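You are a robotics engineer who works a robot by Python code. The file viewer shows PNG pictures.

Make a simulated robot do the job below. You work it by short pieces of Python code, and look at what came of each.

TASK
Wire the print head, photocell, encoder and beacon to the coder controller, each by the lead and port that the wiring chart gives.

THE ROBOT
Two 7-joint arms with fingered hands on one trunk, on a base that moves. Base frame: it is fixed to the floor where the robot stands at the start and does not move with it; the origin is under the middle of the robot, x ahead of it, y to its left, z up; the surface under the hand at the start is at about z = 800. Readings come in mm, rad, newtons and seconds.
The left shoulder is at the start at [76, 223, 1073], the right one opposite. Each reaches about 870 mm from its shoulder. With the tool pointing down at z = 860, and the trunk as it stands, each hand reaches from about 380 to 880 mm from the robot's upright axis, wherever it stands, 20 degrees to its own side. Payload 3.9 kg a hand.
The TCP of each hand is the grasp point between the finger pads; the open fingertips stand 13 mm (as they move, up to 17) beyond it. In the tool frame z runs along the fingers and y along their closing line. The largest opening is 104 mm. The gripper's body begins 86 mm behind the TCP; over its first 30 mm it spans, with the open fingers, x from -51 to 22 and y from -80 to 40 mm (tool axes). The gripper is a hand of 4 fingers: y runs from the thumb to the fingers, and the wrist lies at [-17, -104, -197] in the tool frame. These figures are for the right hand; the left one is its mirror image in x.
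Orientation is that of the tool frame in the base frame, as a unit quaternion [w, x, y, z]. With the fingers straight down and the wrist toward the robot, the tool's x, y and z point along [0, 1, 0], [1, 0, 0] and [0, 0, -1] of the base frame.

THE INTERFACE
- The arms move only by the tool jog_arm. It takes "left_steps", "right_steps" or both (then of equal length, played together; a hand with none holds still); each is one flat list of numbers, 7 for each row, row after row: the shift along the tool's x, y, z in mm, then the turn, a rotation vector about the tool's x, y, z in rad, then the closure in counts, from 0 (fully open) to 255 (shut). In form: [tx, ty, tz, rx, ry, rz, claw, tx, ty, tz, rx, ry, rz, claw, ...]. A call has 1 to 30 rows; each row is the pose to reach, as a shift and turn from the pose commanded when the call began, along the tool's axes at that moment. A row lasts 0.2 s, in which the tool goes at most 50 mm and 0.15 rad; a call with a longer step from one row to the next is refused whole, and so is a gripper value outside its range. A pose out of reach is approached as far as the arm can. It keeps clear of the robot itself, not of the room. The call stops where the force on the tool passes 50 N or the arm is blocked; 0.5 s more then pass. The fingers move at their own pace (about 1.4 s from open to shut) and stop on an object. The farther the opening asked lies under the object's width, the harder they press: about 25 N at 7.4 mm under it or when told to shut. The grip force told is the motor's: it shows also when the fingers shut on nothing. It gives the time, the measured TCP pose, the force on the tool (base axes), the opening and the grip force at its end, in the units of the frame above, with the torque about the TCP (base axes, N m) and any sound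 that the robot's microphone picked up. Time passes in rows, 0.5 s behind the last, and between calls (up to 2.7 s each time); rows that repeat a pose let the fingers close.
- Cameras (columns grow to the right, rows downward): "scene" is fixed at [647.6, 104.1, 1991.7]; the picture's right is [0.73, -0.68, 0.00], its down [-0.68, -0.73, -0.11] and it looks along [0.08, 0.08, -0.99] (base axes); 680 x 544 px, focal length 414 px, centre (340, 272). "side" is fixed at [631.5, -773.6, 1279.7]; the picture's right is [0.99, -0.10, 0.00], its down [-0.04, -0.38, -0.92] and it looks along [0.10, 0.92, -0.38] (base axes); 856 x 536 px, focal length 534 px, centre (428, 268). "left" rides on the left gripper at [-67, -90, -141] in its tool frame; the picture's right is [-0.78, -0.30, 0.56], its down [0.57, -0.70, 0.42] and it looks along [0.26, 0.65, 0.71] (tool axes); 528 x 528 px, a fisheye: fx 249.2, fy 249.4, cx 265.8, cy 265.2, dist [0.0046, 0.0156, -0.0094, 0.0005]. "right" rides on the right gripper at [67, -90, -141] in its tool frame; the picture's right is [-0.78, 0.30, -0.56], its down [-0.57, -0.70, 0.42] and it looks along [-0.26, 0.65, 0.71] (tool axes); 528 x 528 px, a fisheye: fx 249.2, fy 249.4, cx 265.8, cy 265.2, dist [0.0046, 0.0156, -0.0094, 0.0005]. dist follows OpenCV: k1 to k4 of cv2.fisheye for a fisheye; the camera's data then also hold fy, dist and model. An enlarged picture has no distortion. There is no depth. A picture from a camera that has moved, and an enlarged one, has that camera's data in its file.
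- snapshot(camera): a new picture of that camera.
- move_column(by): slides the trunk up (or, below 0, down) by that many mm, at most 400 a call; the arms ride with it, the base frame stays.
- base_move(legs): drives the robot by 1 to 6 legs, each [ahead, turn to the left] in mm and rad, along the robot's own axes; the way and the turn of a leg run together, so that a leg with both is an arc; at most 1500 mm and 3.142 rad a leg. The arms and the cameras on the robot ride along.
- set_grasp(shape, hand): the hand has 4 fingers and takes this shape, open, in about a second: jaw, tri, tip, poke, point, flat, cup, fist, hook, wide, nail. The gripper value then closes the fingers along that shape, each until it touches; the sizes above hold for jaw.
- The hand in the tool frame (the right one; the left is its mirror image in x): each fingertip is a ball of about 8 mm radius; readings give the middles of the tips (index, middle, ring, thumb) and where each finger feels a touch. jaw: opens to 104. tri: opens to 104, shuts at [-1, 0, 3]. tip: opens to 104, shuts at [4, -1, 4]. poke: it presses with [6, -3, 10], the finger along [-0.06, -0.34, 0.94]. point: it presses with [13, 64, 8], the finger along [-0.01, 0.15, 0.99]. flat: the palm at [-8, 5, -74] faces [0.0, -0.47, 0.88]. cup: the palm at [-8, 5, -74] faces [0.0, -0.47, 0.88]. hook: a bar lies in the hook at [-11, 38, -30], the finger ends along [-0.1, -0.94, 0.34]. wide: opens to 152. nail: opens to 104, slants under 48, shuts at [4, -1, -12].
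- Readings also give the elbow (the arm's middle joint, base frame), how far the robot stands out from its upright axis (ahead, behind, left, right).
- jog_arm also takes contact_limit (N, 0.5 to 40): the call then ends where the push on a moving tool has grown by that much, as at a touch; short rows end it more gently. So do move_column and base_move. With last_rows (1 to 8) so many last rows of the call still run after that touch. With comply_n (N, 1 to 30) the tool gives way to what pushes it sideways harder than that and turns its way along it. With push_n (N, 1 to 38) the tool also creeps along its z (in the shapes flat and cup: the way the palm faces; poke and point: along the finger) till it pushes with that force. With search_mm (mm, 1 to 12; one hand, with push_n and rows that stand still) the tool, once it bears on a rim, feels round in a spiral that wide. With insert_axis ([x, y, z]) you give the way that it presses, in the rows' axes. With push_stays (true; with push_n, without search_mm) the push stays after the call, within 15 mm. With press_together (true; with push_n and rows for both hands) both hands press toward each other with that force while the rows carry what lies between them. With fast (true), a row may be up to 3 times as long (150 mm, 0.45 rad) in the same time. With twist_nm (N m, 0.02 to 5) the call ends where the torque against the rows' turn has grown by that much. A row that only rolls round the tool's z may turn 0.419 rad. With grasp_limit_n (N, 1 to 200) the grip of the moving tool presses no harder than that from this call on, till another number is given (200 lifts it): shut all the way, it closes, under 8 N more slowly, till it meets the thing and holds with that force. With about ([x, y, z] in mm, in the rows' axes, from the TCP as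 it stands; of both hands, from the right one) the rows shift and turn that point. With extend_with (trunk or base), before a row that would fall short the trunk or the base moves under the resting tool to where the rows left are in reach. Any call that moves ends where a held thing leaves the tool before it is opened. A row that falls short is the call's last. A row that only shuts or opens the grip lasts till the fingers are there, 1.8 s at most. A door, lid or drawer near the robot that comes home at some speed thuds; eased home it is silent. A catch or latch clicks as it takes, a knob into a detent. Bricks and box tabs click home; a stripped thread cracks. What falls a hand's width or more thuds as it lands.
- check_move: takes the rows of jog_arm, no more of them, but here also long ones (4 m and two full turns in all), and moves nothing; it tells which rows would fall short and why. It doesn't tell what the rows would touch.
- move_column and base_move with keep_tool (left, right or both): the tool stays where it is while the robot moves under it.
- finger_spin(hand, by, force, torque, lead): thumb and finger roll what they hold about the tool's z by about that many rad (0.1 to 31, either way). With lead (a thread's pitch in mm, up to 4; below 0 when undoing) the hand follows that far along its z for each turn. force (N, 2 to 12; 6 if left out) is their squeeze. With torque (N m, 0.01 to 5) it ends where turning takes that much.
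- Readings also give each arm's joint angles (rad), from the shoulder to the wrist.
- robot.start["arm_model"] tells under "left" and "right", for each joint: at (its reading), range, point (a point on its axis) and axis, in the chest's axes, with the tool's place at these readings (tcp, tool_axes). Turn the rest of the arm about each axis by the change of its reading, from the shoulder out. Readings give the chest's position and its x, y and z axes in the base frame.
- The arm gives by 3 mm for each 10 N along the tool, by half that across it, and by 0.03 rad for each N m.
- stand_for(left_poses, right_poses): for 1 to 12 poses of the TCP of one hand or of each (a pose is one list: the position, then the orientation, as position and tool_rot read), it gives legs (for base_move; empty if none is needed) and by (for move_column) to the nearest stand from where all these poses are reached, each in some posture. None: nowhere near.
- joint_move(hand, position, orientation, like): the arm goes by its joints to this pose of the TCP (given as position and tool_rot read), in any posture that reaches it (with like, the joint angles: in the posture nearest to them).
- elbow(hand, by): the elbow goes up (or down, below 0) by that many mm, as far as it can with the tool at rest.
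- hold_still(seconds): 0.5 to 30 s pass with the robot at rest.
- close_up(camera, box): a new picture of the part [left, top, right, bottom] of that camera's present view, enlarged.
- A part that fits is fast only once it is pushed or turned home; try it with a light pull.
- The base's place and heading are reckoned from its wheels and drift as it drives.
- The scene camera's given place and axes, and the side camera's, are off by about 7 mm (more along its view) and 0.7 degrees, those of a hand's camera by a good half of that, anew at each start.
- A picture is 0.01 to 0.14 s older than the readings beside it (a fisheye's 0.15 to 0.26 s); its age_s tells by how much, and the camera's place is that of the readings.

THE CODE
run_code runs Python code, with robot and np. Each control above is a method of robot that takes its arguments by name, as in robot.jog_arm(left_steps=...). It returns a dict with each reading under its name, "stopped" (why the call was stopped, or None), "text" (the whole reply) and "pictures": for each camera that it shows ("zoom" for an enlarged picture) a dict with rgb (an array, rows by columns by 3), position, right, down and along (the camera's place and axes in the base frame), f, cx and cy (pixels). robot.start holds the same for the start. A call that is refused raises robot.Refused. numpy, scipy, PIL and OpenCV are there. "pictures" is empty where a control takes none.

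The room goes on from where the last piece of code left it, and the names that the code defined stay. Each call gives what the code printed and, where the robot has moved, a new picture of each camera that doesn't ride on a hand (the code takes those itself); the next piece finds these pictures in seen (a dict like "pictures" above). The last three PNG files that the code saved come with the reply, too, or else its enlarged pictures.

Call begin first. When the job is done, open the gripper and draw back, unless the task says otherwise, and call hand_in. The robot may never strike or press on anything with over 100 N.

Request:
begin()

```text
The code runs in /workdir/runs/start0.
time_s: 0.0
left_position: [441.9, 415.8, 1145.4]
left_tool_rot: [0.0, 0.707, 0.708, 0.0]
left_contact_force: [0.5, 0.1, 0.0]
left_wrist_torque: [0.03, 0.01, -0.01]
left_finger_gap: 103.6
left_grip_force: 0.1
left_shape: jaw
left_fingertips: [[-11.8, 58.6, 3.2], [10.9, 59.3, 4.2], [34.2, 59.7, 0.0], [-1.0, -60.4, 1.0]]
left_joint angles: [0.309, 1.449, 0.599, 2.054, 1.541, -1.862, 0.497]
left_elbow: [128.5, 512.1, 1064.6]
right_position: [623.5, -26.5, 1174.4]
right_tool_rot: [0.001, 0.707, 0.707, 0.0]
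right_contact_force: [-0.3, -0.1, 0.7]
right_wrist_torque: [-0.03, -0.01, 0.0]
right_finger_gap: 103.7
right_grip_force: 0.2
right_shape: jaw
right_fingertips: [[12.7, 59.0, 2.7], [-10.7, 60.6, 4.0], [-34.7, 59.0, 0.0], [0.1, -59.2, 1.4]]
right_joint angles: [1.874, 0.791, -1.03, 1.138, -1.813, 1.623, -2.414]
right_elbow: [338.9, -297.7, 1222.9]
trunk travel left (down, up): [-525.0, 415.0]
robot x, y, heading: [1.9, 0.9, 0.002]
stands out: [701.0, 235.0, 579.0, 371.0]
chest position: [0.7, -0.4, 1071.9]
chest axes: [[1.0, 0.0, -0.0002], [0.0, 1.0, -0.0001], [0.0002, 0.0001, 1.0]]
at 0 s; pictures: scene, side
```

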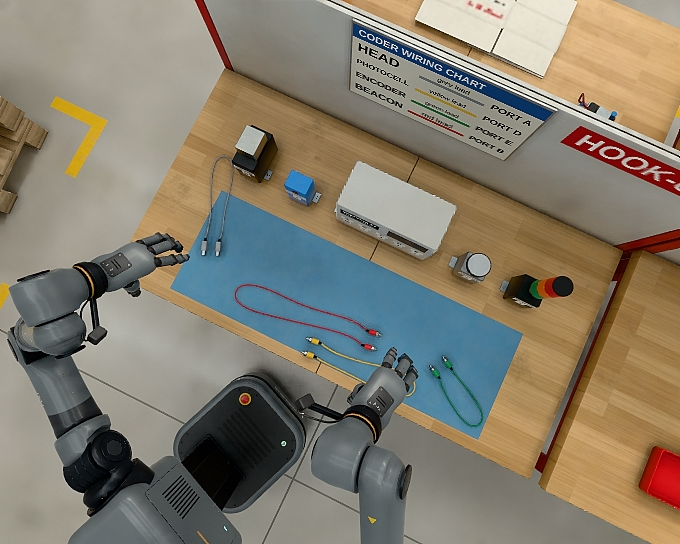

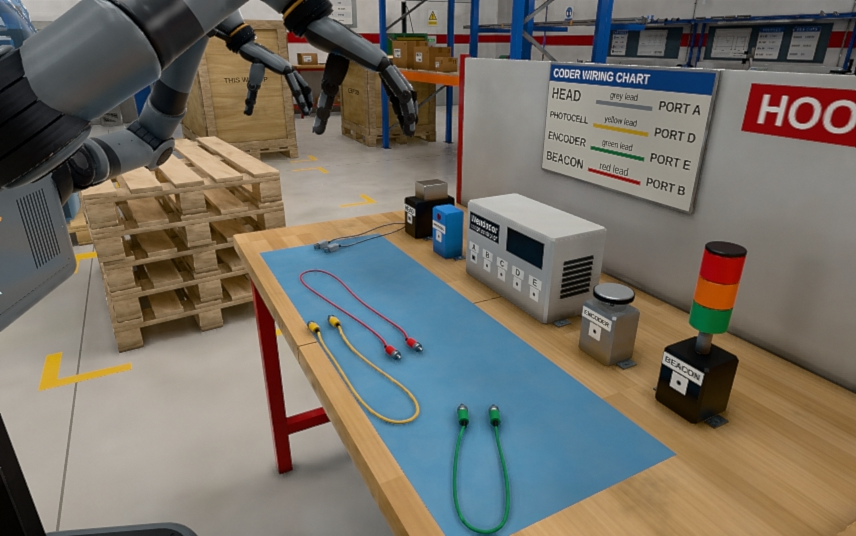

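```python
from PIL import Image
import cv2
def save(p,name): Image.fromarray(p['rgb']).save(name)
r=robot.close_up(camera='side',box=[530,50,730,220]); save(r['pictures']['zoom'],'a.png')
r=robot.close_up(camera='side',box=[390,170,630,340]); save(r['pictures']['zoom'],'b.png')
r=robot.close_up(camera='side',box=[290,290,530,450]); save(r['pictures']['zoom'],'c.png')
print(r['text']); print({k:v for k,v in r['pictures']['zoom'].items() if k!='rgb'}, r['pictures']['zoom']['rgb'].shape)
print(robot.start.keys()); print(robot.start['arm_model'])
```

```text
3.35 times; it has an f, cx and cy of its own
{'position': array([ 631.5, -773.6, 1279.7]), 'right': array([ 0.9947, -0.103 ,  0.    ]), 'down': array([-0.0395, -0.3819, -0.9234]), 'along': array([ 0.0951,  0.9185, -0.3839]), 'f': 1790.7, 'cx': 488.3, 'cy': -73.7, 'age_s': 0.026} (536, 856, 3)
dict_keys(['stopped', 'text', 'time_s', 'left_position', 'left_tool_rot', 'left_contact_force', 'left_wrist_torque', 'left_finger_gap', 'left_grip_force', 'left_shape', 'left_fingertips', 'left_joint angles', 'left_elbow', 'right_position', 'right_tool_rot', 'right_contact_force', 'right_wrist_torque', 'right_finger_gap', 'right_grip_force', 'right_shape', 'right_fingertips', 'right_joint angles', 'right_elbow', 'trunk travel left (down, up)', 'robot x, y, heading', 'stands out', 'chest position', 'chest axes', 'pictures', 'arm_model'])
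{'left': {'at': [0.30962, 1.4481, 0.59917, 2.05443, 1.54182, -1.86209, 0.49759], 'range': [[-1.15192, 2.96706], [-0.40143, 2.56563], [-2.56563, 2.56563], [0.03491, 2.51327], [-2.86234, 2.86234], [-2.00713, 2.00713], [-3.00197, 3.00197]], 'point': [[69.8, 153.4, 0.1], [76.1, 222.6, 1.0], [86.9, 308.2, -7.9], [131.0, 508.0, -5.8], [197.5, 484.2, 82.5], [336.6, 432.3, 270.8], [369.7, 432.3, 226.9]], 'axis': [[0.0001, -0.9553, -0.2956], [0.9524, -0.0901, 0.2913], [-0.1251, -0.9867, 0.1036], [0.7667, -0.1624, -0.6211], [-0.4993, 0.4573, -0.736], [-0.3811, -0.8787, -0.2874], [-0.602, -0.0001, 0.7985]], 'slides': [False, False, False, False, False, False, False], 'tcp': [441.1, 415.5, 74.3], 'tool_axes': [[0.0, 1.0, 0.0002], [1.0, 0.0, 0.0002], [0.0002, 0.0002, -1.0]]}, 'right': {'at': [1.87379, 0.78976, -1.03044, 1.13761, -1.81252, 1.62351, -2.41396], 'range': [[-1.15192, 2.96706], [-0.40143, 2.56563], [-2.56563, 2.56563], [0.03491, 2.51327], [-2.86234, 2.86234], [-2.00713, 2.00713], [-3.00197, 3.00197]], 'point': [[69.8, -153.7, 0.1], [89.4, -215.3, 25.5], [162.5, -247.6, 59.4], [339.8, -295.9, 149.3], [421.2, -244.8, 208.9], [519.1, -44.9, 298.1], [552.2, -44.9, 254.2]], 'axis': [[-0.0001, -0.9554, 0.2954], [0.2986, -0.2819, -0.9118], [0.8422, -0.3717, 0.3907], [-0.487, -0.2133, 0.8469], [0.5636, 0.664, 0.4913], [-0.5312, 0.7469, -0.4001], [0.602, 0.0004, -0.7985]], 'slides': [False, False, False, False, False, False, False], 'tcp': [623.6, -28.0, 101.6], 'tool_axes': [[-0.0002, 1.0, 0.0004], [1.0, 0.0002, 0.0002], [0.0002, 0.0004, -1.0]]}}
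at 0 s; pictures: a.png, b.png, c.png
```

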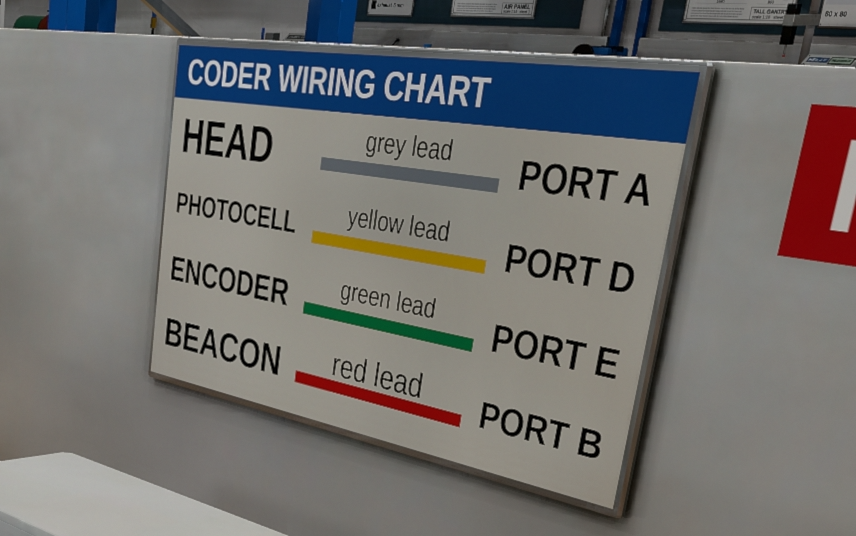

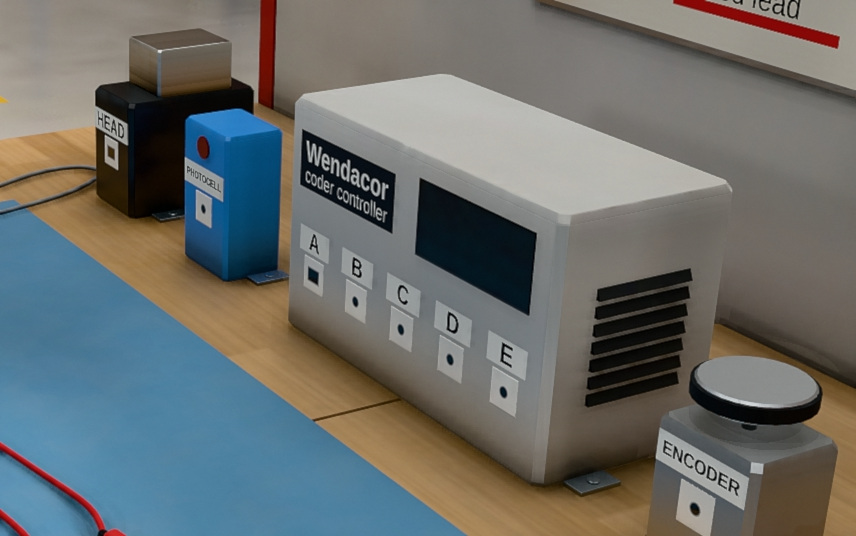

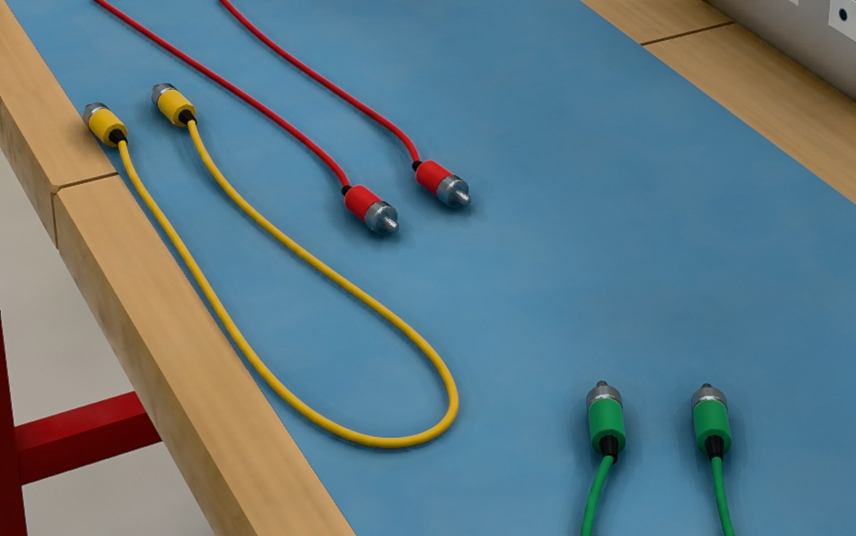

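```python
def zoom(cam,box,name):
    r=robot.close_up(camera=cam,box=box); p=r['pictures']['zoom']; save(p,name); return p
Z1=zoom('side',[295,200,425,280],'a.png')
Z2=zoom('scene',[180,110,370,270],'b.png')
Z3=zoom('scene',[290,300,500,450],'c.png')
for z in (Z1,Z2,Z3): print({k:v for k,v in z.items() if k!='rgb'}, z['rgb'].shape)
print(seen.keys())
```

```text
{'position': array([ 631.5, -773.6, 1279.7]), 'right': array([ 0.9947, -0.103 ,  0.    ]), 'down': array([-0.0395, -0.3819, -0.9234]), 'along': array([ 0.0951,  0.9185, -0.3839]), 'f': 3519.7, 'cx': 875.8, 'cy': 452.4, 'age_s': 0.026} (536, 856, 3)
{'position': array([ 647.6,  104.1, 1991.7]), 'right': array([ 0.7336, -0.6796,  0.    ]), 'down': array([-0.6752, -0.7289, -0.1135]), 'along': array([ 0.0771,  0.0833, -0.9935]), 'f': 1406.6, 'cx': 561.0, 'cy': 550.8, 'age_s': 0.033} (544, 680, 3)
{'position': array([ 647.6,  104.1, 1991.7]), 'right': array([ 0.7336, -0.6796,  0.    ]), 'down': array([-0.6752, -0.7289, -0.1135]), 'along': array([ 0.0771,  0.0833, -0.9935]), 'f': 1339.6, 'cx': 161.9, 'cy': -61.5, 'age_s': 0.033} (544, 680, 3)
dict_keys(['scene', 'side'])
at 0 s; pictures: a.png, b.png, c.png
```

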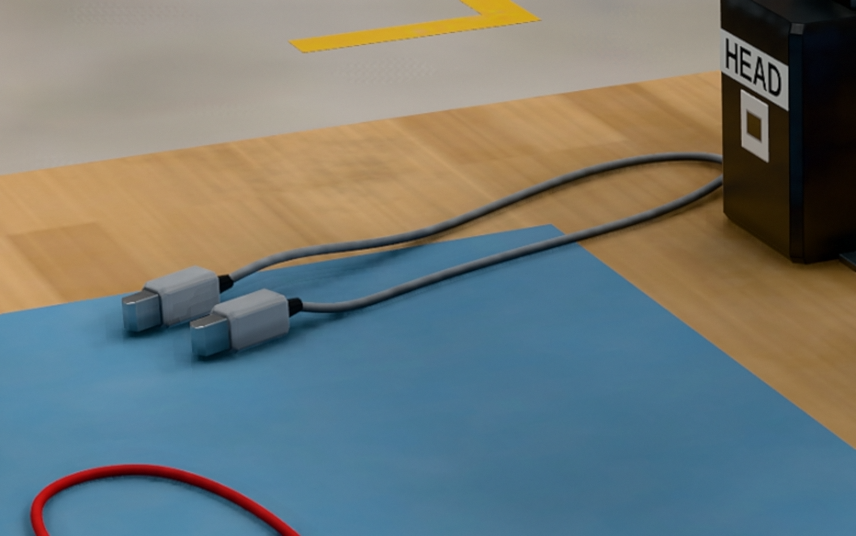

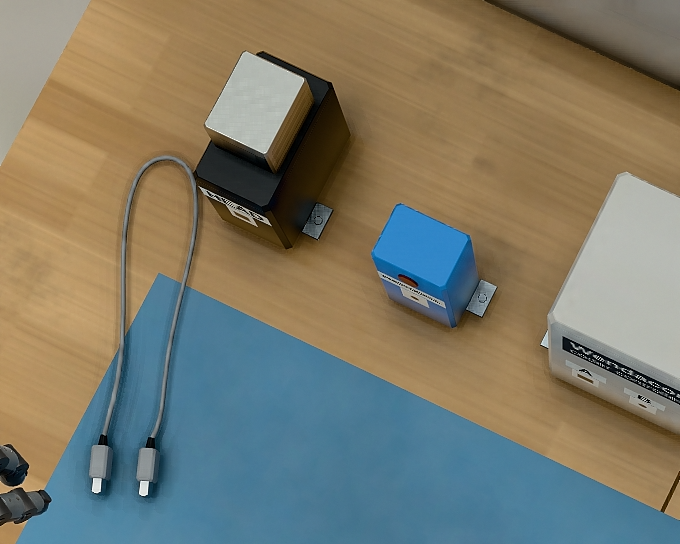

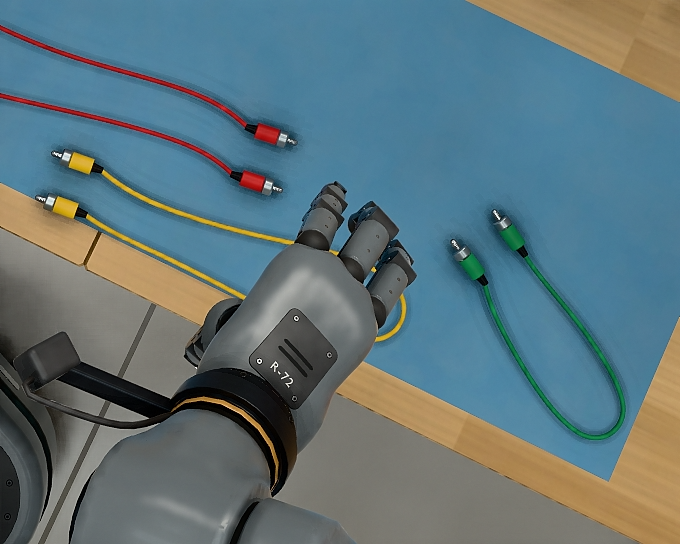

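```python
from scipy.spatial.transform import Rotation as Rot
np.set_printoptions(precision=2,suppress=True,linewidth=150)
def ray(p,u,v):
    if p.get('model')=='fisheye' or 'dist' in p:
        K=np.array([[p['f'],0,p['cx']],[0,p.get('fy',p['f']),p['cy']],[0,0,1.]])
        xy=cv2.fisheye.undistortPoints(np.array([[[u,v]]],float),K,np.array(p['dist'],float))[0,0]
        x,y=xy
    else:
        x=(u-p['cx'])/p['f']; y=(v-p['cy'])/p['f']
    d=x*np.array(p['right'])+y*np.array(p['down'])+np.array(p['along'])
    return np.array(p['position'],float),d/np.linalg.norm(d)
def onz(p,u,v,z):
    o,d=ray(p,u,v); return o+d*(z-o[2])/d[2]
def tri(*obs):
    A=np.zeros((3,3)); b=np.zeros(3); rs=[ray(*o) for o in obs]
    for o,d in rs:
        M=np.eye(3)-np.outer(d,d); A+=M; b+=M@o
    X=np.linalg.solve(A,b)
    return X,[round(float(np.linalg.norm(np.cross(X-o,d))),1) for o,d in rs]
def proj(p,X):
    d=np.array(X,float)-np.array(p['position']); c=np.array([d@p['right'],d@p['down'],d@p['along']])
    if 'dist' in p:
        K=np.array([[p['f'],0,p['cx']],[0,p.get('fy',p['f']),p['cy']],[0,0,1.]])
        return cv2.fisheye.distortPoints(np.array([[c[:2]/c[2]]]),K,np.array(p['dist'],float))[0,0]
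    return np.array([p['cx']+p['f']*c[0]/c[2],p['cy']+p['f']*c[1]/c[2]])
S1=zoom('side',[390,170,630,340],'a.png')
S2=zoom('side',[290,290,530,450],'b.png')
S3=zoom('side',[560,230,760,440],'a.png')
Z4=zoom('scene',[320,150,480,280],'b.png')
Z5=zoom('scene',[430,220,590,340],'c.png')
print('head port',tri((S1,111,153),(Z2,241,214)))
print('photo port',tri((S1,204,208),(Z2,414,298)))
print('A',tri((S1,314,276),(Z2,586,379)))
print('B',tri((S1,355,301),(Z2,643,405)))
print('grey1',tri((Z1,187,295),(Z2,101,461)))
print('grey2',tri((Z1,256,318),(Z2,148,464)))
print('red1',tri((S2,434,177),(Z3,267,134)))
print('red2',tri((S2,362,203),(Z3,253,181)))
print('yel1',tri((S2,176,107),(Z3,82,163)))
print('yel2',tri((S2,106,125),(Z3,66,207)))
print('gr1',tri((S2,607,425),(Z3,472,266)))
print('gr2',tri((S2,712,425),(Z3,512,237)))
```

```text
head port (array([727.54, 589.37, 855.03]), [4.6, 4.6])
photo port (array([786.54, 437.19, 856.37]), [3.1, 3.1])
A (array([844.7 , 290.26, 855.66]), [3.0, 3.0])
B (array([863.83, 242.49, 855.83]), [3.4, 3.4])
grey1 (array([501.68, 524.36, 814.2 ]), [3.0, 3.0])
grey2 (array([529.5 , 495.23, 814.48]), [2.8, 2.8])
red1 (array([687.6 ,  15.09, 813.52]), [2.1, 2.1])
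red2 (array([650.66,  -6.09, 813.4 ]), [2.5, 2.5])
yel1 (array([552.73, 105.96, 812.28]), [1.9, 1.9])
yel2 (array([517.02,  87.53, 813.22]), [2.1, 2.1])
gr1 (array([ 741.44, -186.98,  812.75]), [0.6, 0.6])
gr2 (array([ 783.72, -192.61,  813.74]), [0.7, 0.7])
at 0 s; pictures: a.png, b.png, c.png
```

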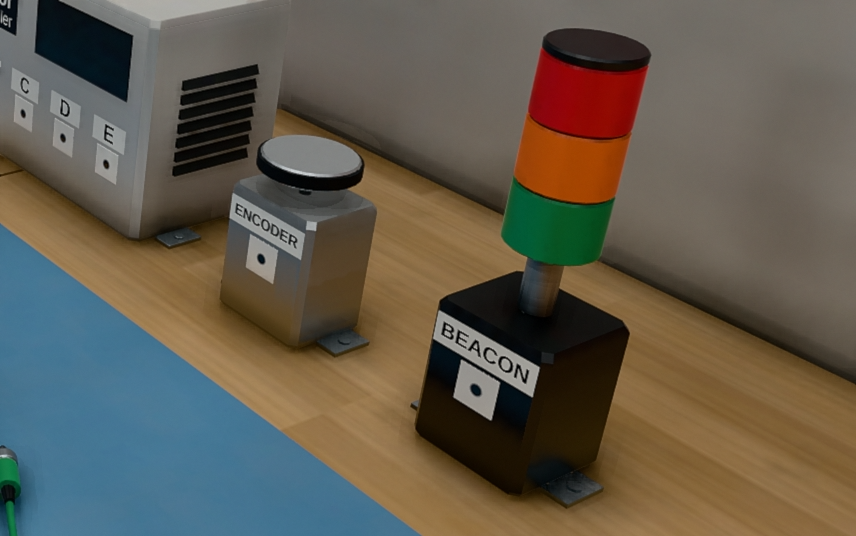

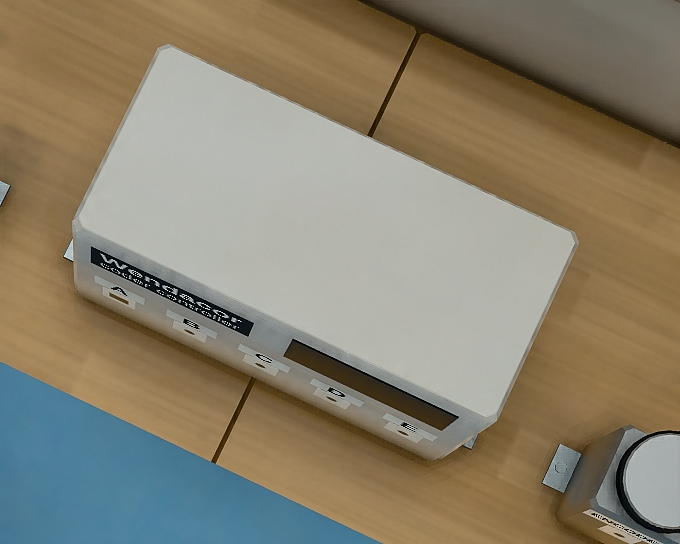

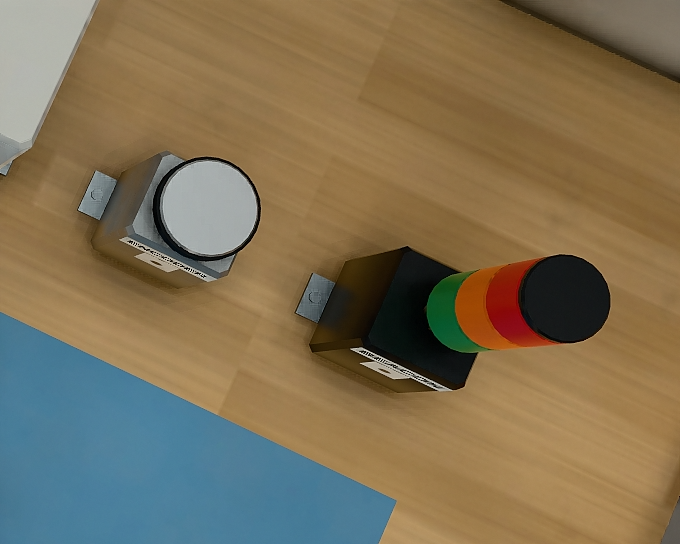

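```python
print('C',tri((S1,401,329),(Z4,261,365)))
print('D',tri((S1,450,360),(Z4,332,399)))
print('E',tri((S1,503,392),(Z4,403,433)))
print('enc',tri((S3,261,259),(Z5,156,262)))
print('bea',tri((S3,476,390),(Z5,385,371)))
L=robot.snapshot(camera='left')['pictures']['left']; save(L,'a.png')
R=robot.snapshot(camera='right')['pictures']['right']; save(R,'b.png')
print({k:v for k,v in R.items() if k!='rgb'})
sc=seen['scene']
for uv in [(135,283),(540,485),(226,68),(620,247),(220,191),(171,288),(478,438),(521,334)]:
    print(uv,onz(sc,*uv,803))
```

```text
C (array([883.19, 193.47, 855.7 ]), [3.1, 3.1])
D (array([902.31, 144.75, 855.02]), [3.0, 3.0])
E (array([921.19,  96.19, 855.35]), [2.8, 2.8])
enc (array([979.17, -49.1 , 854.95]), [2.6, 2.6])
bea (array([1037.58, -199.19,  855.75]), [2.5, 2.5])
{'position': array([ 533.6,   39. , 1315.2]), 'right': array([ 0.3 , -0.78,  0.56]), 'down': array([-0.7 , -0.57, -0.42]), 'along': array([ 0.65, -0.26, -0.71]), 'f': 249.2, 'cx': 265.8, 'cy': 265.2, 'fy': 249.4, 'dist': array([ 0.  ,  0.02, -0.01,  0.  ]), 'model': 'fisheye', 'age_s': 0.218}
(135, 283) [284.53 582.05 803.  ]
(540, 485) [ 742.65 -597.11  803.  ]
(226, 68) [911.19 902.88 803.  ]
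(620, 247) [1387.85 -296.64  803.  ]
(220, 191) [643.33 621.96 803.  ]
(171, 288) [351.35 500.45 803.  ]
(478, 438) [ 705.81 -394.55  803.  ]
(521, 334) [ 996.82 -276.18  803.  ]
at 0 s; pictures: a.png, b.png
```

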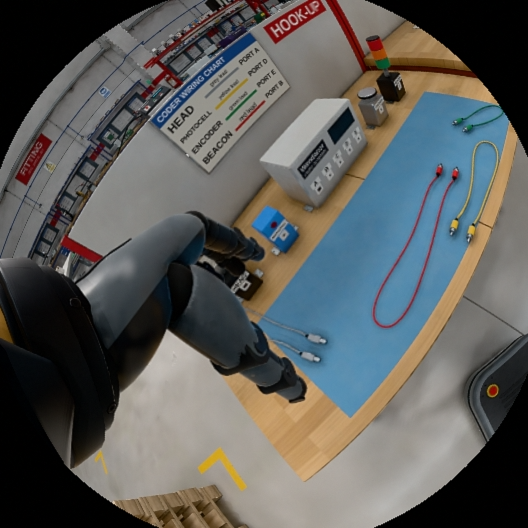

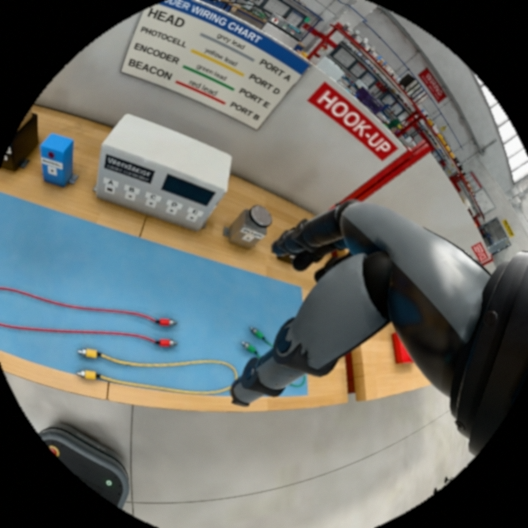

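```python
def q2R(q): return Rot.from_quat([q[1],q[2],q[3],q[0]]).as_matrix()
def R2q(R):
    q=Rot.from_matrix(R).as_quat(); return [float(q[3]),float(q[0]),float(q[1]),float(q[2])]
ims=[]
for sh in ['tri','tip','nail']:
    r=robot.set_grasp(shape=sh,hand='right'); print(sh,'open',r['right_fingertips'],r['right_finger_gap'])
    for c in [160,210]:
        r=robot.jog_arm(right_steps=[0,0,0,0,0,0,c]); print(sh,c,r['right_fingertips'],r['right_finger_gap'])
    a=robot.close_up(camera='side',box=[240,0,480,160])['pictures']['zoom']['rgb']
    b=robot.snapshot(camera='right')['pictures']['right']['rgb']
    im=np.zeros((536,856+528,3),np.uint8); im[:,:856]=a; im[:528,856:]=b
    Image.fromarray(im).save(sh+'.png')
print(r['text'])
```

```text
tri open [[12.7, 59.0, 2.7], [-10.7, 60.6, 4.0], [-30.4, -7.3, -52.0], [0.1, -59.2, 1.4]] 103.7
tri 160 [[8.7, 25.7, 4.4], [-11.5, 27.2, 2.6], [-30.6, -6.5, -54.0], [0.2, -27.9, 3.2]] 39.6
tri 210 [[7.5, 15.5, 4.0], [-11.5, 16.4, 2.5], [-30.6, -6.5, -54.0], [0.2, -16.5, 1.7]] 18.5
tip open [[12.2, 57.0, 2.8], [-10.5, -3.2, -42.6], [-30.6, -6.5, -54.0], [0.4, -59.0, 0.8]] 90.5
tip 160 [[8.7, 25.3, 3.6], [-10.5, -3.1, -44.0], [-29.7, -8.2, -53.6], [0.8, -29.3, 2.7]] 39.9
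tip 210 [[8.0, 8.4, 1.9], [-11.6, -4.2, -47.0], [-30.8, -7.1, -55.0], [0.9, -11.2, 1.0]] 17.0
nail open [[11.7, 57.0, 3.2], [-11.0, -2.4, -45.4], [-30.0, -6.3, -54.1], [-0.5, -60.3, 1.0]] 103.0
nail 160 [[8.2, 22.8, -12.8], [-11.5, -4.3, -46.2], [-29.6, -7.4, -54.4], [0.9, -27.2, -12.8]] 38.3
nail 210 [[8.1, 15.1, -12.2], [-11.8, -2.6, -46.5], [-30.0, -6.5, -53.7], [1.1, -17.9, -13.1]] 18.7
time_s: 12.9
left_position: [441.9, 415.8, 1145.4]
left_tool_rot: [0.0, 0.707, 0.708, 0.0]
left_contact_force: [0.1, 0.3, 0.0]
left_mean force: [-0.24, 0.03, 0.09]
left_wrist_torque: [-0.01, 0.02, -0.01]
left_finger_gap: 103.6
left_grip_force: 0.1
left_shape: jaw
left_fingertips: [[-11.8, 58.6, 3.2], [10.9, 59.3, 4.2], [34.2, 59.7, 0.0], [-1.0, -60.4, 1.0]]
left_joint angles: [0.309, 1.449, 0.599, 2.054, 1.541, -1.862, 0.497]
left_elbow: [128.5, 512.1, 1064.6]
right_position: [623.5, -26.5, 1174.4]
right_tool_rot: [0.001, 0.707, 0.707, 0.0]
right_contact_force: [-0.8, -0.5, -0.2]
right_mean force: [-0.06, 0.03, -0.03]
right_wrist_torque: [-0.02, -0.03, 0.0]
right_finger_gap: 18.7
right_grip_force: 0.1
right_shape: nail
right_fingertips: [[8.1, 15.1, -12.2], [-11.8, -2.6, -46.5], [-30.0, -6.5, -53.7], [1.1, -17.9, -13.1]]
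right_joint angles: [1.874, 0.791, -1.03, 1.138, -1.812, 1.623, -2.414]
right_elbow: [338.9, -297.7, 1222.9]
right joints allow a turn about the tool's z of: [1.222, -0.524]
trunk travel left (down, up): [-525.0, 415.0]
robot x, y, heading: [1.9, 0.9, 0.002]
stands out: [683.0, 235.0, 579.0, 371.0]
chest position: [0.7, -0.4, 1071.9]
chest axes: [[1.0, 0.0, -0.0002], [0.0, 1.0, -0.0001], [0.0002, 0.0001, 1.0]]
at 13 s; pictures: scene, side, tri.png, tip.png, nail.png
```

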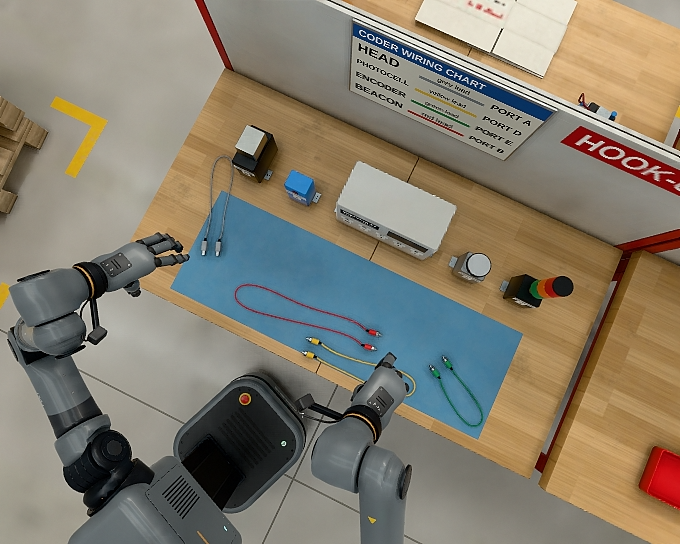

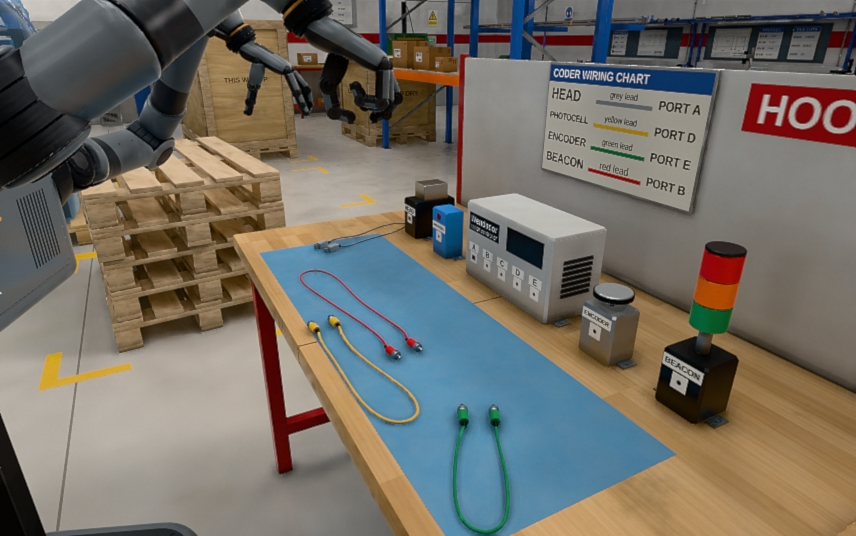

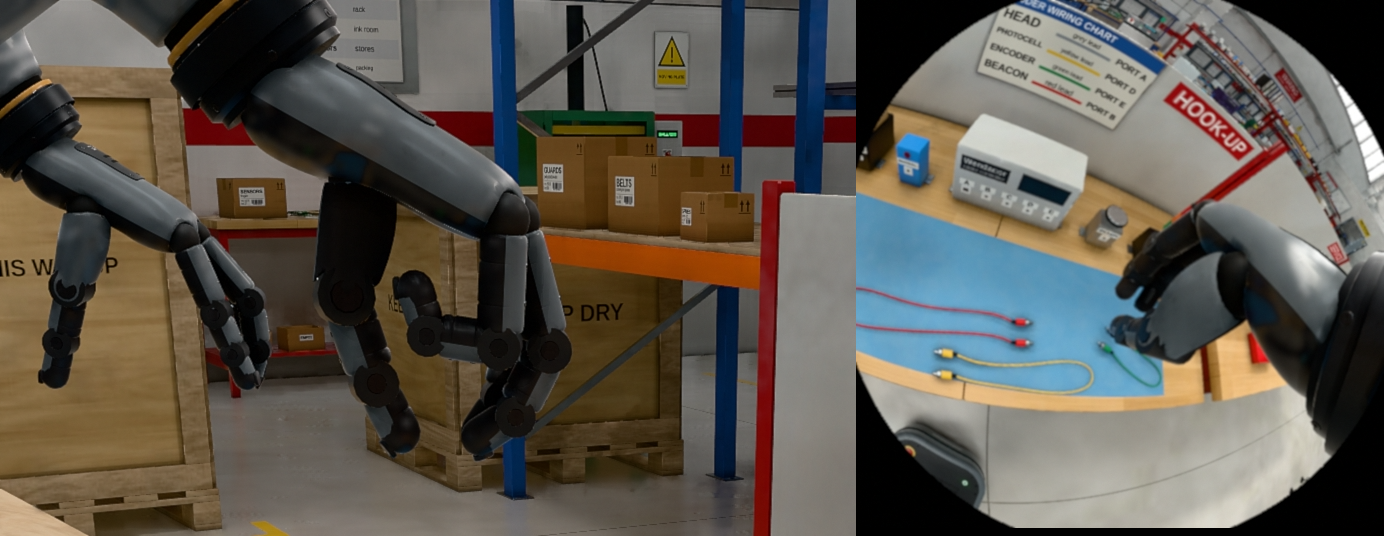

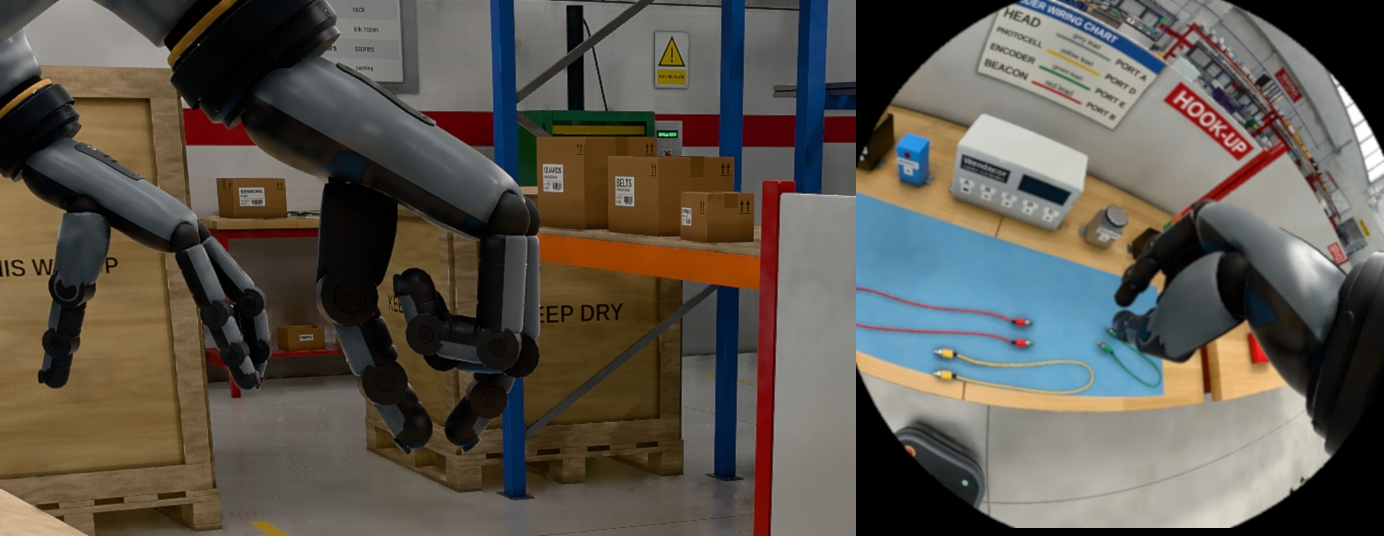

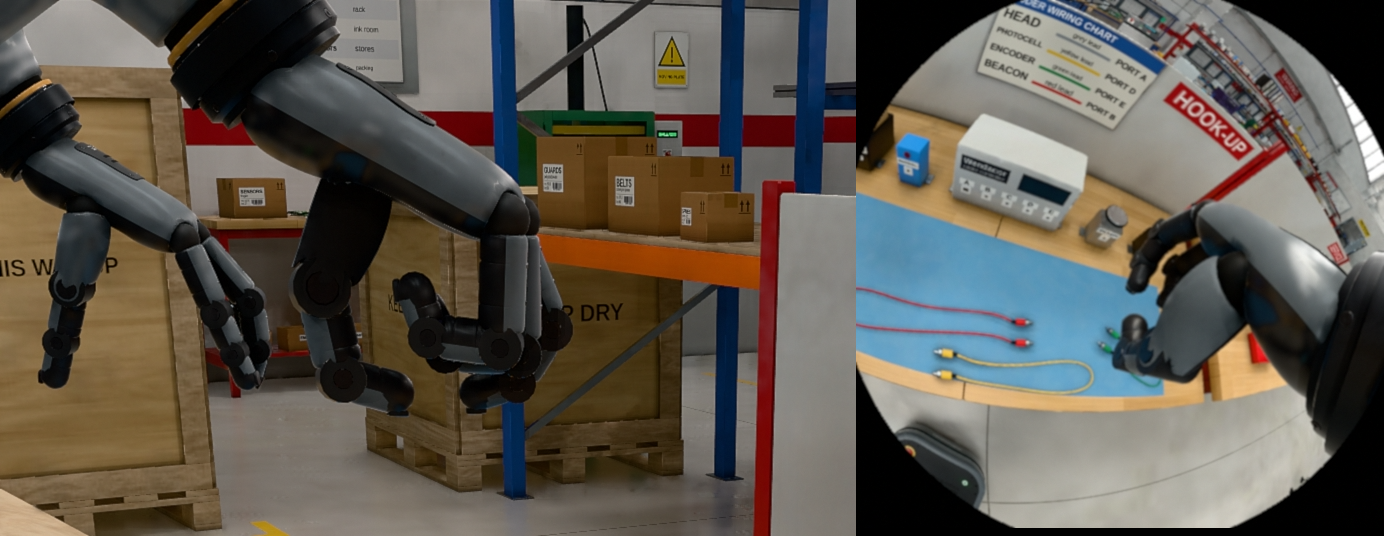

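```python
r=robot.set_grasp(shape='tri',hand='right')
P1=zoom('scene',[295,310,395,390],'a.png')
P2=zoom('side',[360,320,440,370],'b.png')
P3=zoom('scene',[180,215,250,271],'c.png')
for z in (P1,P2,P3): print(z['f'],z['cx'],z['cy'])
```

```text
2813.2 306.0 -258.4
5719.5 727.6 -555.9
4018.8 1554.3 553.7
at 14 s; pictures: scene, side, a.png, b.png, c.png
```

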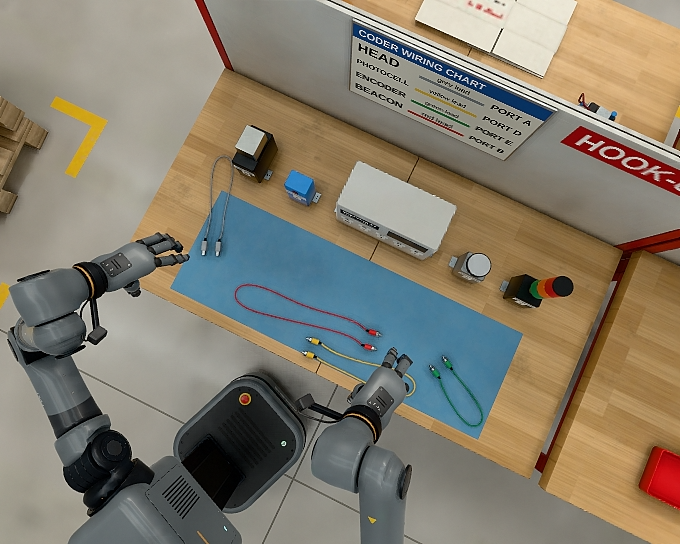

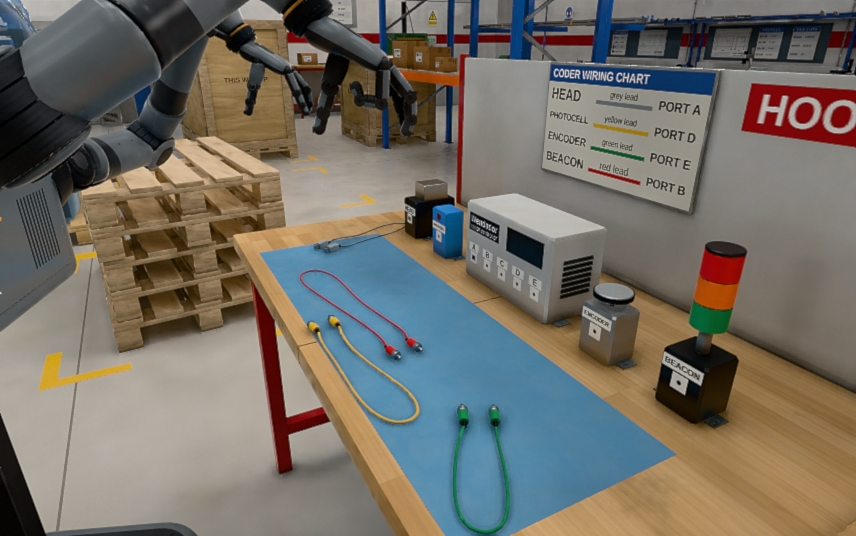

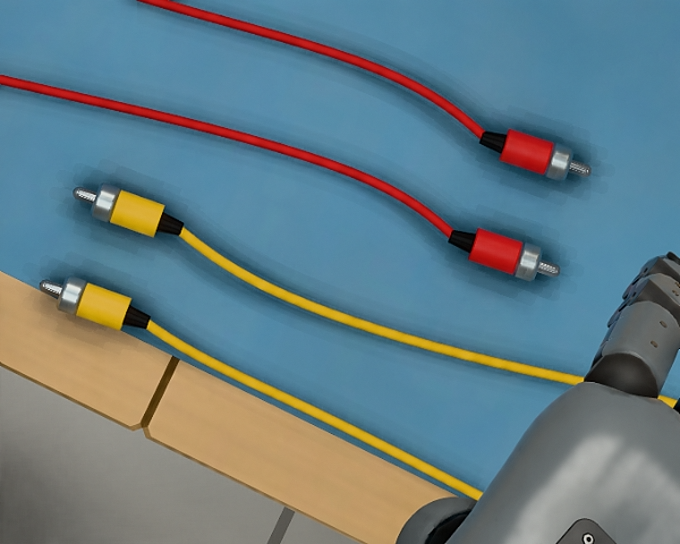

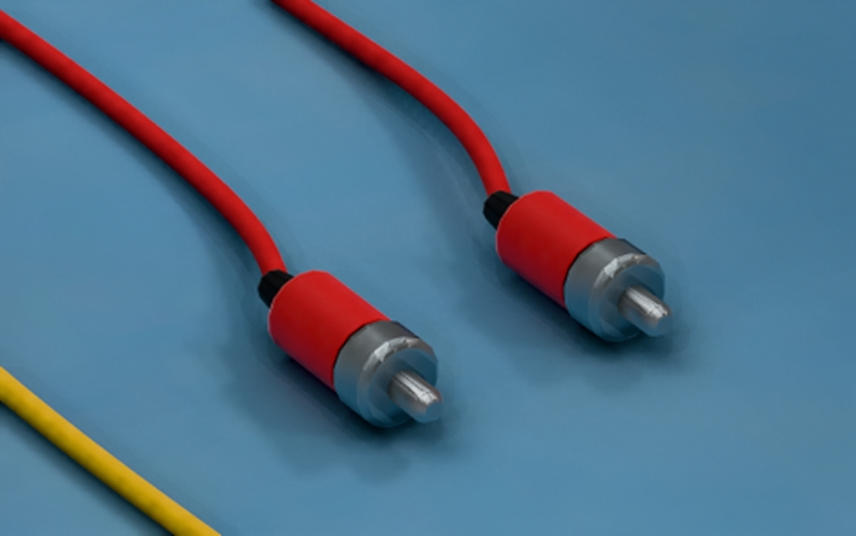

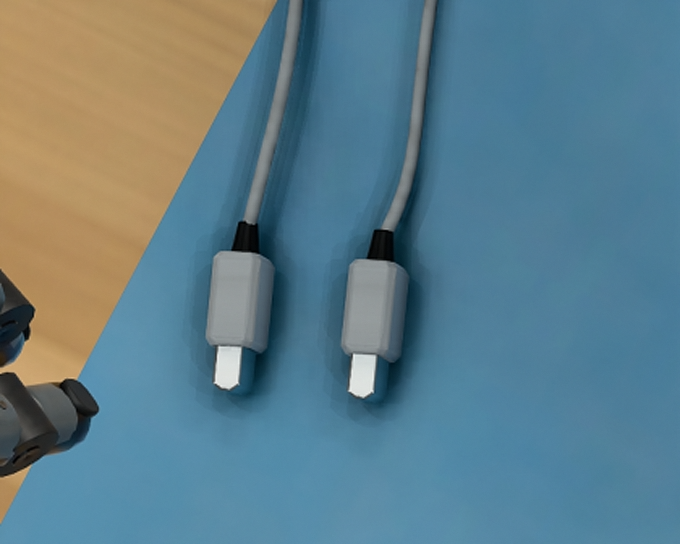

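```python
from scipy.optimize import least_squares
AM=robot.start['arm_model']
def fk(h,q,full=False):
    m=AM[h]; R=np.eye(3); t=np.zeros(3); pts=[]
    for i in range(7):
        a=np.array(m['axis'][i]); a=a/np.linalg.norm(a); p=np.array(m['point'][i])
        pts.append(R@p+t)
        Ri=Rot.from_rotvec(a*(q[i]-m['at'][i])).as_matrix()
        t=R@(p-Ri@p)+t; R=R@Ri
    P=R@np.array(m['tcp'])+t; RR=R@np.array(m['tool_axes']).T
    return (P,RR,np.array(pts)) if full else (P,RR)
def Rz(a): return Rot.from_rotvec([0,0,np.radians(a)]).as_matrix()
TH=21.46
Bm=Rz(TH)
def toB(X): return Bm.T@np.array(X,float)
def frB(X): return Bm@np.array(X,float)
def ik(h,P,R,q0,w=0.02):
    rg=np.array(AM[h]['range'])
    mid=rg.mean(1); half=(rg[:,1]-rg[:,0])/2
    def f(q):
        p,r=fk(h,q)
        return np.r_[(p-P)/100,Rot.from_matrix(r@R.T).as_rotvec(),w*((q-mid)/half)**3]
    s=least_squares(f,np.clip(q0,rg[:,0]+1e-3,rg[:,1]-1e-3),bounds=(rg[:,0],rg[:,1]),max_nfev=60)
    e=f(s.x); return s.x,np.linalg.norm(e[:3])*100,np.linalg.norm(e[3:6]),np.minimum(s.x-rg[:,0],rg[:,1]-s.x).min()
def handR(h,yaw,tilt=15,roll=0):
    # bench-frame orientation: plug axis (index side) at yaw, hand leaning back by tilt, roll about the plug axis (+ lifts the left side)
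    if h=='right': R0=np.array([[1,0,0],[0,-1,0],[0,0,-1.]]).T
    else: R0=np.array([[-1,0,0],[0,1,0],[0,0,-1.]]).T
    return Rz(yaw)@Rot.from_rotvec([np.radians(roll),0,0]).as_matrix()@Rot.from_rotvec([0,-np.radians(tilt),0]).as_matrix()@R0
print(handR('right',0).T, handR('left',0).T)
st=robot.hold_still(seconds=0.5)
for h in ('left','right'): print(fk(h,st[h+'_joint angles'])[0]+st['chest position'],st[h+'_position'])
def evalstand(h,pose_list,U,V,head,cz,q0):
    out=[]; q=np.array(q0); Rb=Rz(head)
    for P,R in pose_list:
        Pc=Rb.T@(np.array(P,float)-[U,V,cz]); Rc=Rb.T@R
        q,ep,er,mg=ik(h,Pc,Rc,q)
        el=Rb@fk(h,q,True)[2][3]+[U,V,cz]
        out.append((q.copy(),ep,er,mg,el))
    return out
grey=[([670,290,815],handR('left',-159)),([700,290,900],handR('left',-120)),([700,290,900],handR('left',-80)),([750,290,900],handR('left',-40)),([870,282,857],handR('left',0)),([870,-39,857],handR('left',0))]
for stand in [(0,0,-21.5,1072),(150,-60,0,1172),(200,0,0,1200),(200,-100,20,1200),(250,0,0,1300)]:
    print(stand)
    for o in evalstand('left',grey,*stand,st['left_joint angles']): print('  ',o[0],'%.0f %.2f %.2f'%o[1:4],o[4].round())
```

```text
[[ 0.97  0.    0.26]
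 [ 0.   -1.    0.  ]
 [ 0.26  0.   -0.97]] [[-0.97  0.   -0.26]
 [ 0.    1.    0.  ]
 [ 0.26  0.   -0.97]]
[ 441.84  415.46 1146.19] [441.9, 415.8, 1145.4]
[ 624.31  -28.69 1174.03] [623.5, -26.5, 1174.4]
(0, 0, -21.5, 1072)
   [ 0.47  1.32 -0.29  1.14  2.   -1.5  -0.95] 0 0.00 0.51 [ 344.  393. 1023.]
   [ 0.13  1.4   0.12  1.51  1.73 -1.2  -0.13] 0 0.00 0.80 [ 295.  429. 1032.]
   [-0.19  1.43  0.25  1.87  1.16 -1.05  0.91] 0 0.00 0.65 [ 255.  449. 1036.]
   [ 0.51  1.61 -0.61  1.78  0.93 -1.26  1.83] 0 0.00 0.73 [ 320.  417. 1092.]
   [ 1.31  0.82 -1.43  0.48  1.06 -1.4   2.06] 0 0.00 0.45 [ 451.  198. 1058.]
   [ 1.55  0.3  -2.01  0.36  1.55 -1.31  2.43] 13 0.26 0.33 [ 426.   45. 1065.]
(150, -60, 0, 1172)
   [ 0.5   1.14 -0.53  1.41  1.91 -1.36 -1.01] 0 0.00 0.65 [ 351.  407. 1075.]
   [ 0.23  1.25 -0.2   1.79  1.64 -1.07 -0.18] 0 0.00 0.73 [ 292.  432. 1086.]
   [ 0.04  1.45 -0.31  2.09  0.96 -0.79  1.02] 0 0.00 0.43 [ 254.  448. 1130.]
   [ 0.37  1.18 -0.57  1.98  0.51 -1.34  1.75] 0 0.00 0.53 [ 322.  417. 1069.]
   [ 0.83  0.51 -0.63  1.05  0.17 -1.63  2.06] 0 0.00 0.38 [ 463.  254. 1024.]
   [ 1.51 -0.13 -1.97  0.37  1.49 -1.46  2.53] 2 0.04 0.27 [ 491.   27. 1123.]
(200, 0, 0, 1200)
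   [ 0.28  1.14 -0.46  1.72  1.8  -1.22 -0.86] 0 0.00 0.79 [ 358.  475. 1083.]
   [ 0.03  1.28 -0.2   2.06  1.49 -0.92  0.01] 0 0.00 0.45 [ 305.  498. 1112.]
   [-0.09  1.4  -0.35  2.28  0.65 -0.82  1.25] 0 0.00 0.24 [ 283.  507. 1140.]
   [ 0.09  0.35 -0.21  2.05 -0.14 -1.58  1.24] 0 0.00 0.43 [327. 315. 930.]
   [ 0.61  0.04 -0.1   1.16 -0.54 -1.64  1.83] 0 0.00 0.36 [466. 212. 979.]
   [ 1.49 -0.25 -1.95  0.38  1.46 -1.52  2.65] 1 0.03 0.15 [ 521.   60. 1138.]
(200, -100, 20, 1200)
   [ 0.89  0.78 -0.89  1.11  1.88 -1.41 -1.16] 0 0.00 0.59 [ 360.  355. 1095.]
   [ 0.71  0.99 -0.66  1.59  1.63 -1.1  -0.31] 0 0.00 0.91 [ 291.  392. 1099.]
   [ 0.57  1.14 -0.79  1.93  0.95 -0.85  0.81] 0 0.00 0.58 [ 241.  407. 1106.]
   [ 0.74  0.93 -0.97  1.82  0.47 -1.24  1.69] 0 0.00 0.69 [ 306.  381. 1085.]
   [ 1.1   0.22 -1.05  0.74  0.39 -1.41  2.11] 0 0.00 0.60 [ 458.  215. 1086.]
   [ 1.54 -0.4  -2.03  0.39  1.45 -1.3   2.54] 7 0.13 0.00 [ 467.   24. 1140.]
(250, 0, 0, 1300)
   [ 0.12  1.02 -0.5   1.66  1.69 -1.11 -1.  ] 0 0.00 0.85 [ 376.  461. 1143.]
   [-0.09  1.32 -0.41  2.06  1.41 -0.62 -0.05] 0 0.00 0.45 [ 331.  501. 1216.]
   [-0.17  1.39 -0.62  2.18  0.2  -0.6   1.53] 0 0.00 0.34 [ 314.  504. 1228.]
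   [-0.16  0.42 -0.33  2.02 -0.22 -1.32  1.41] 0 0.00 0.49 [ 299.  333. 1032.]
   [ 0.39  0.09 -0.25  1.2  -0.5  -1.53  2.  ] 0 0.00 0.47 [ 462.  232. 1044.]
   [ 1.29 -0.3  -2.    0.39  1.36 -1.45  2.78] 1 0.02 0.10 [ 550.   62. 1189.]
at 14 s; pictures: scene, side
```

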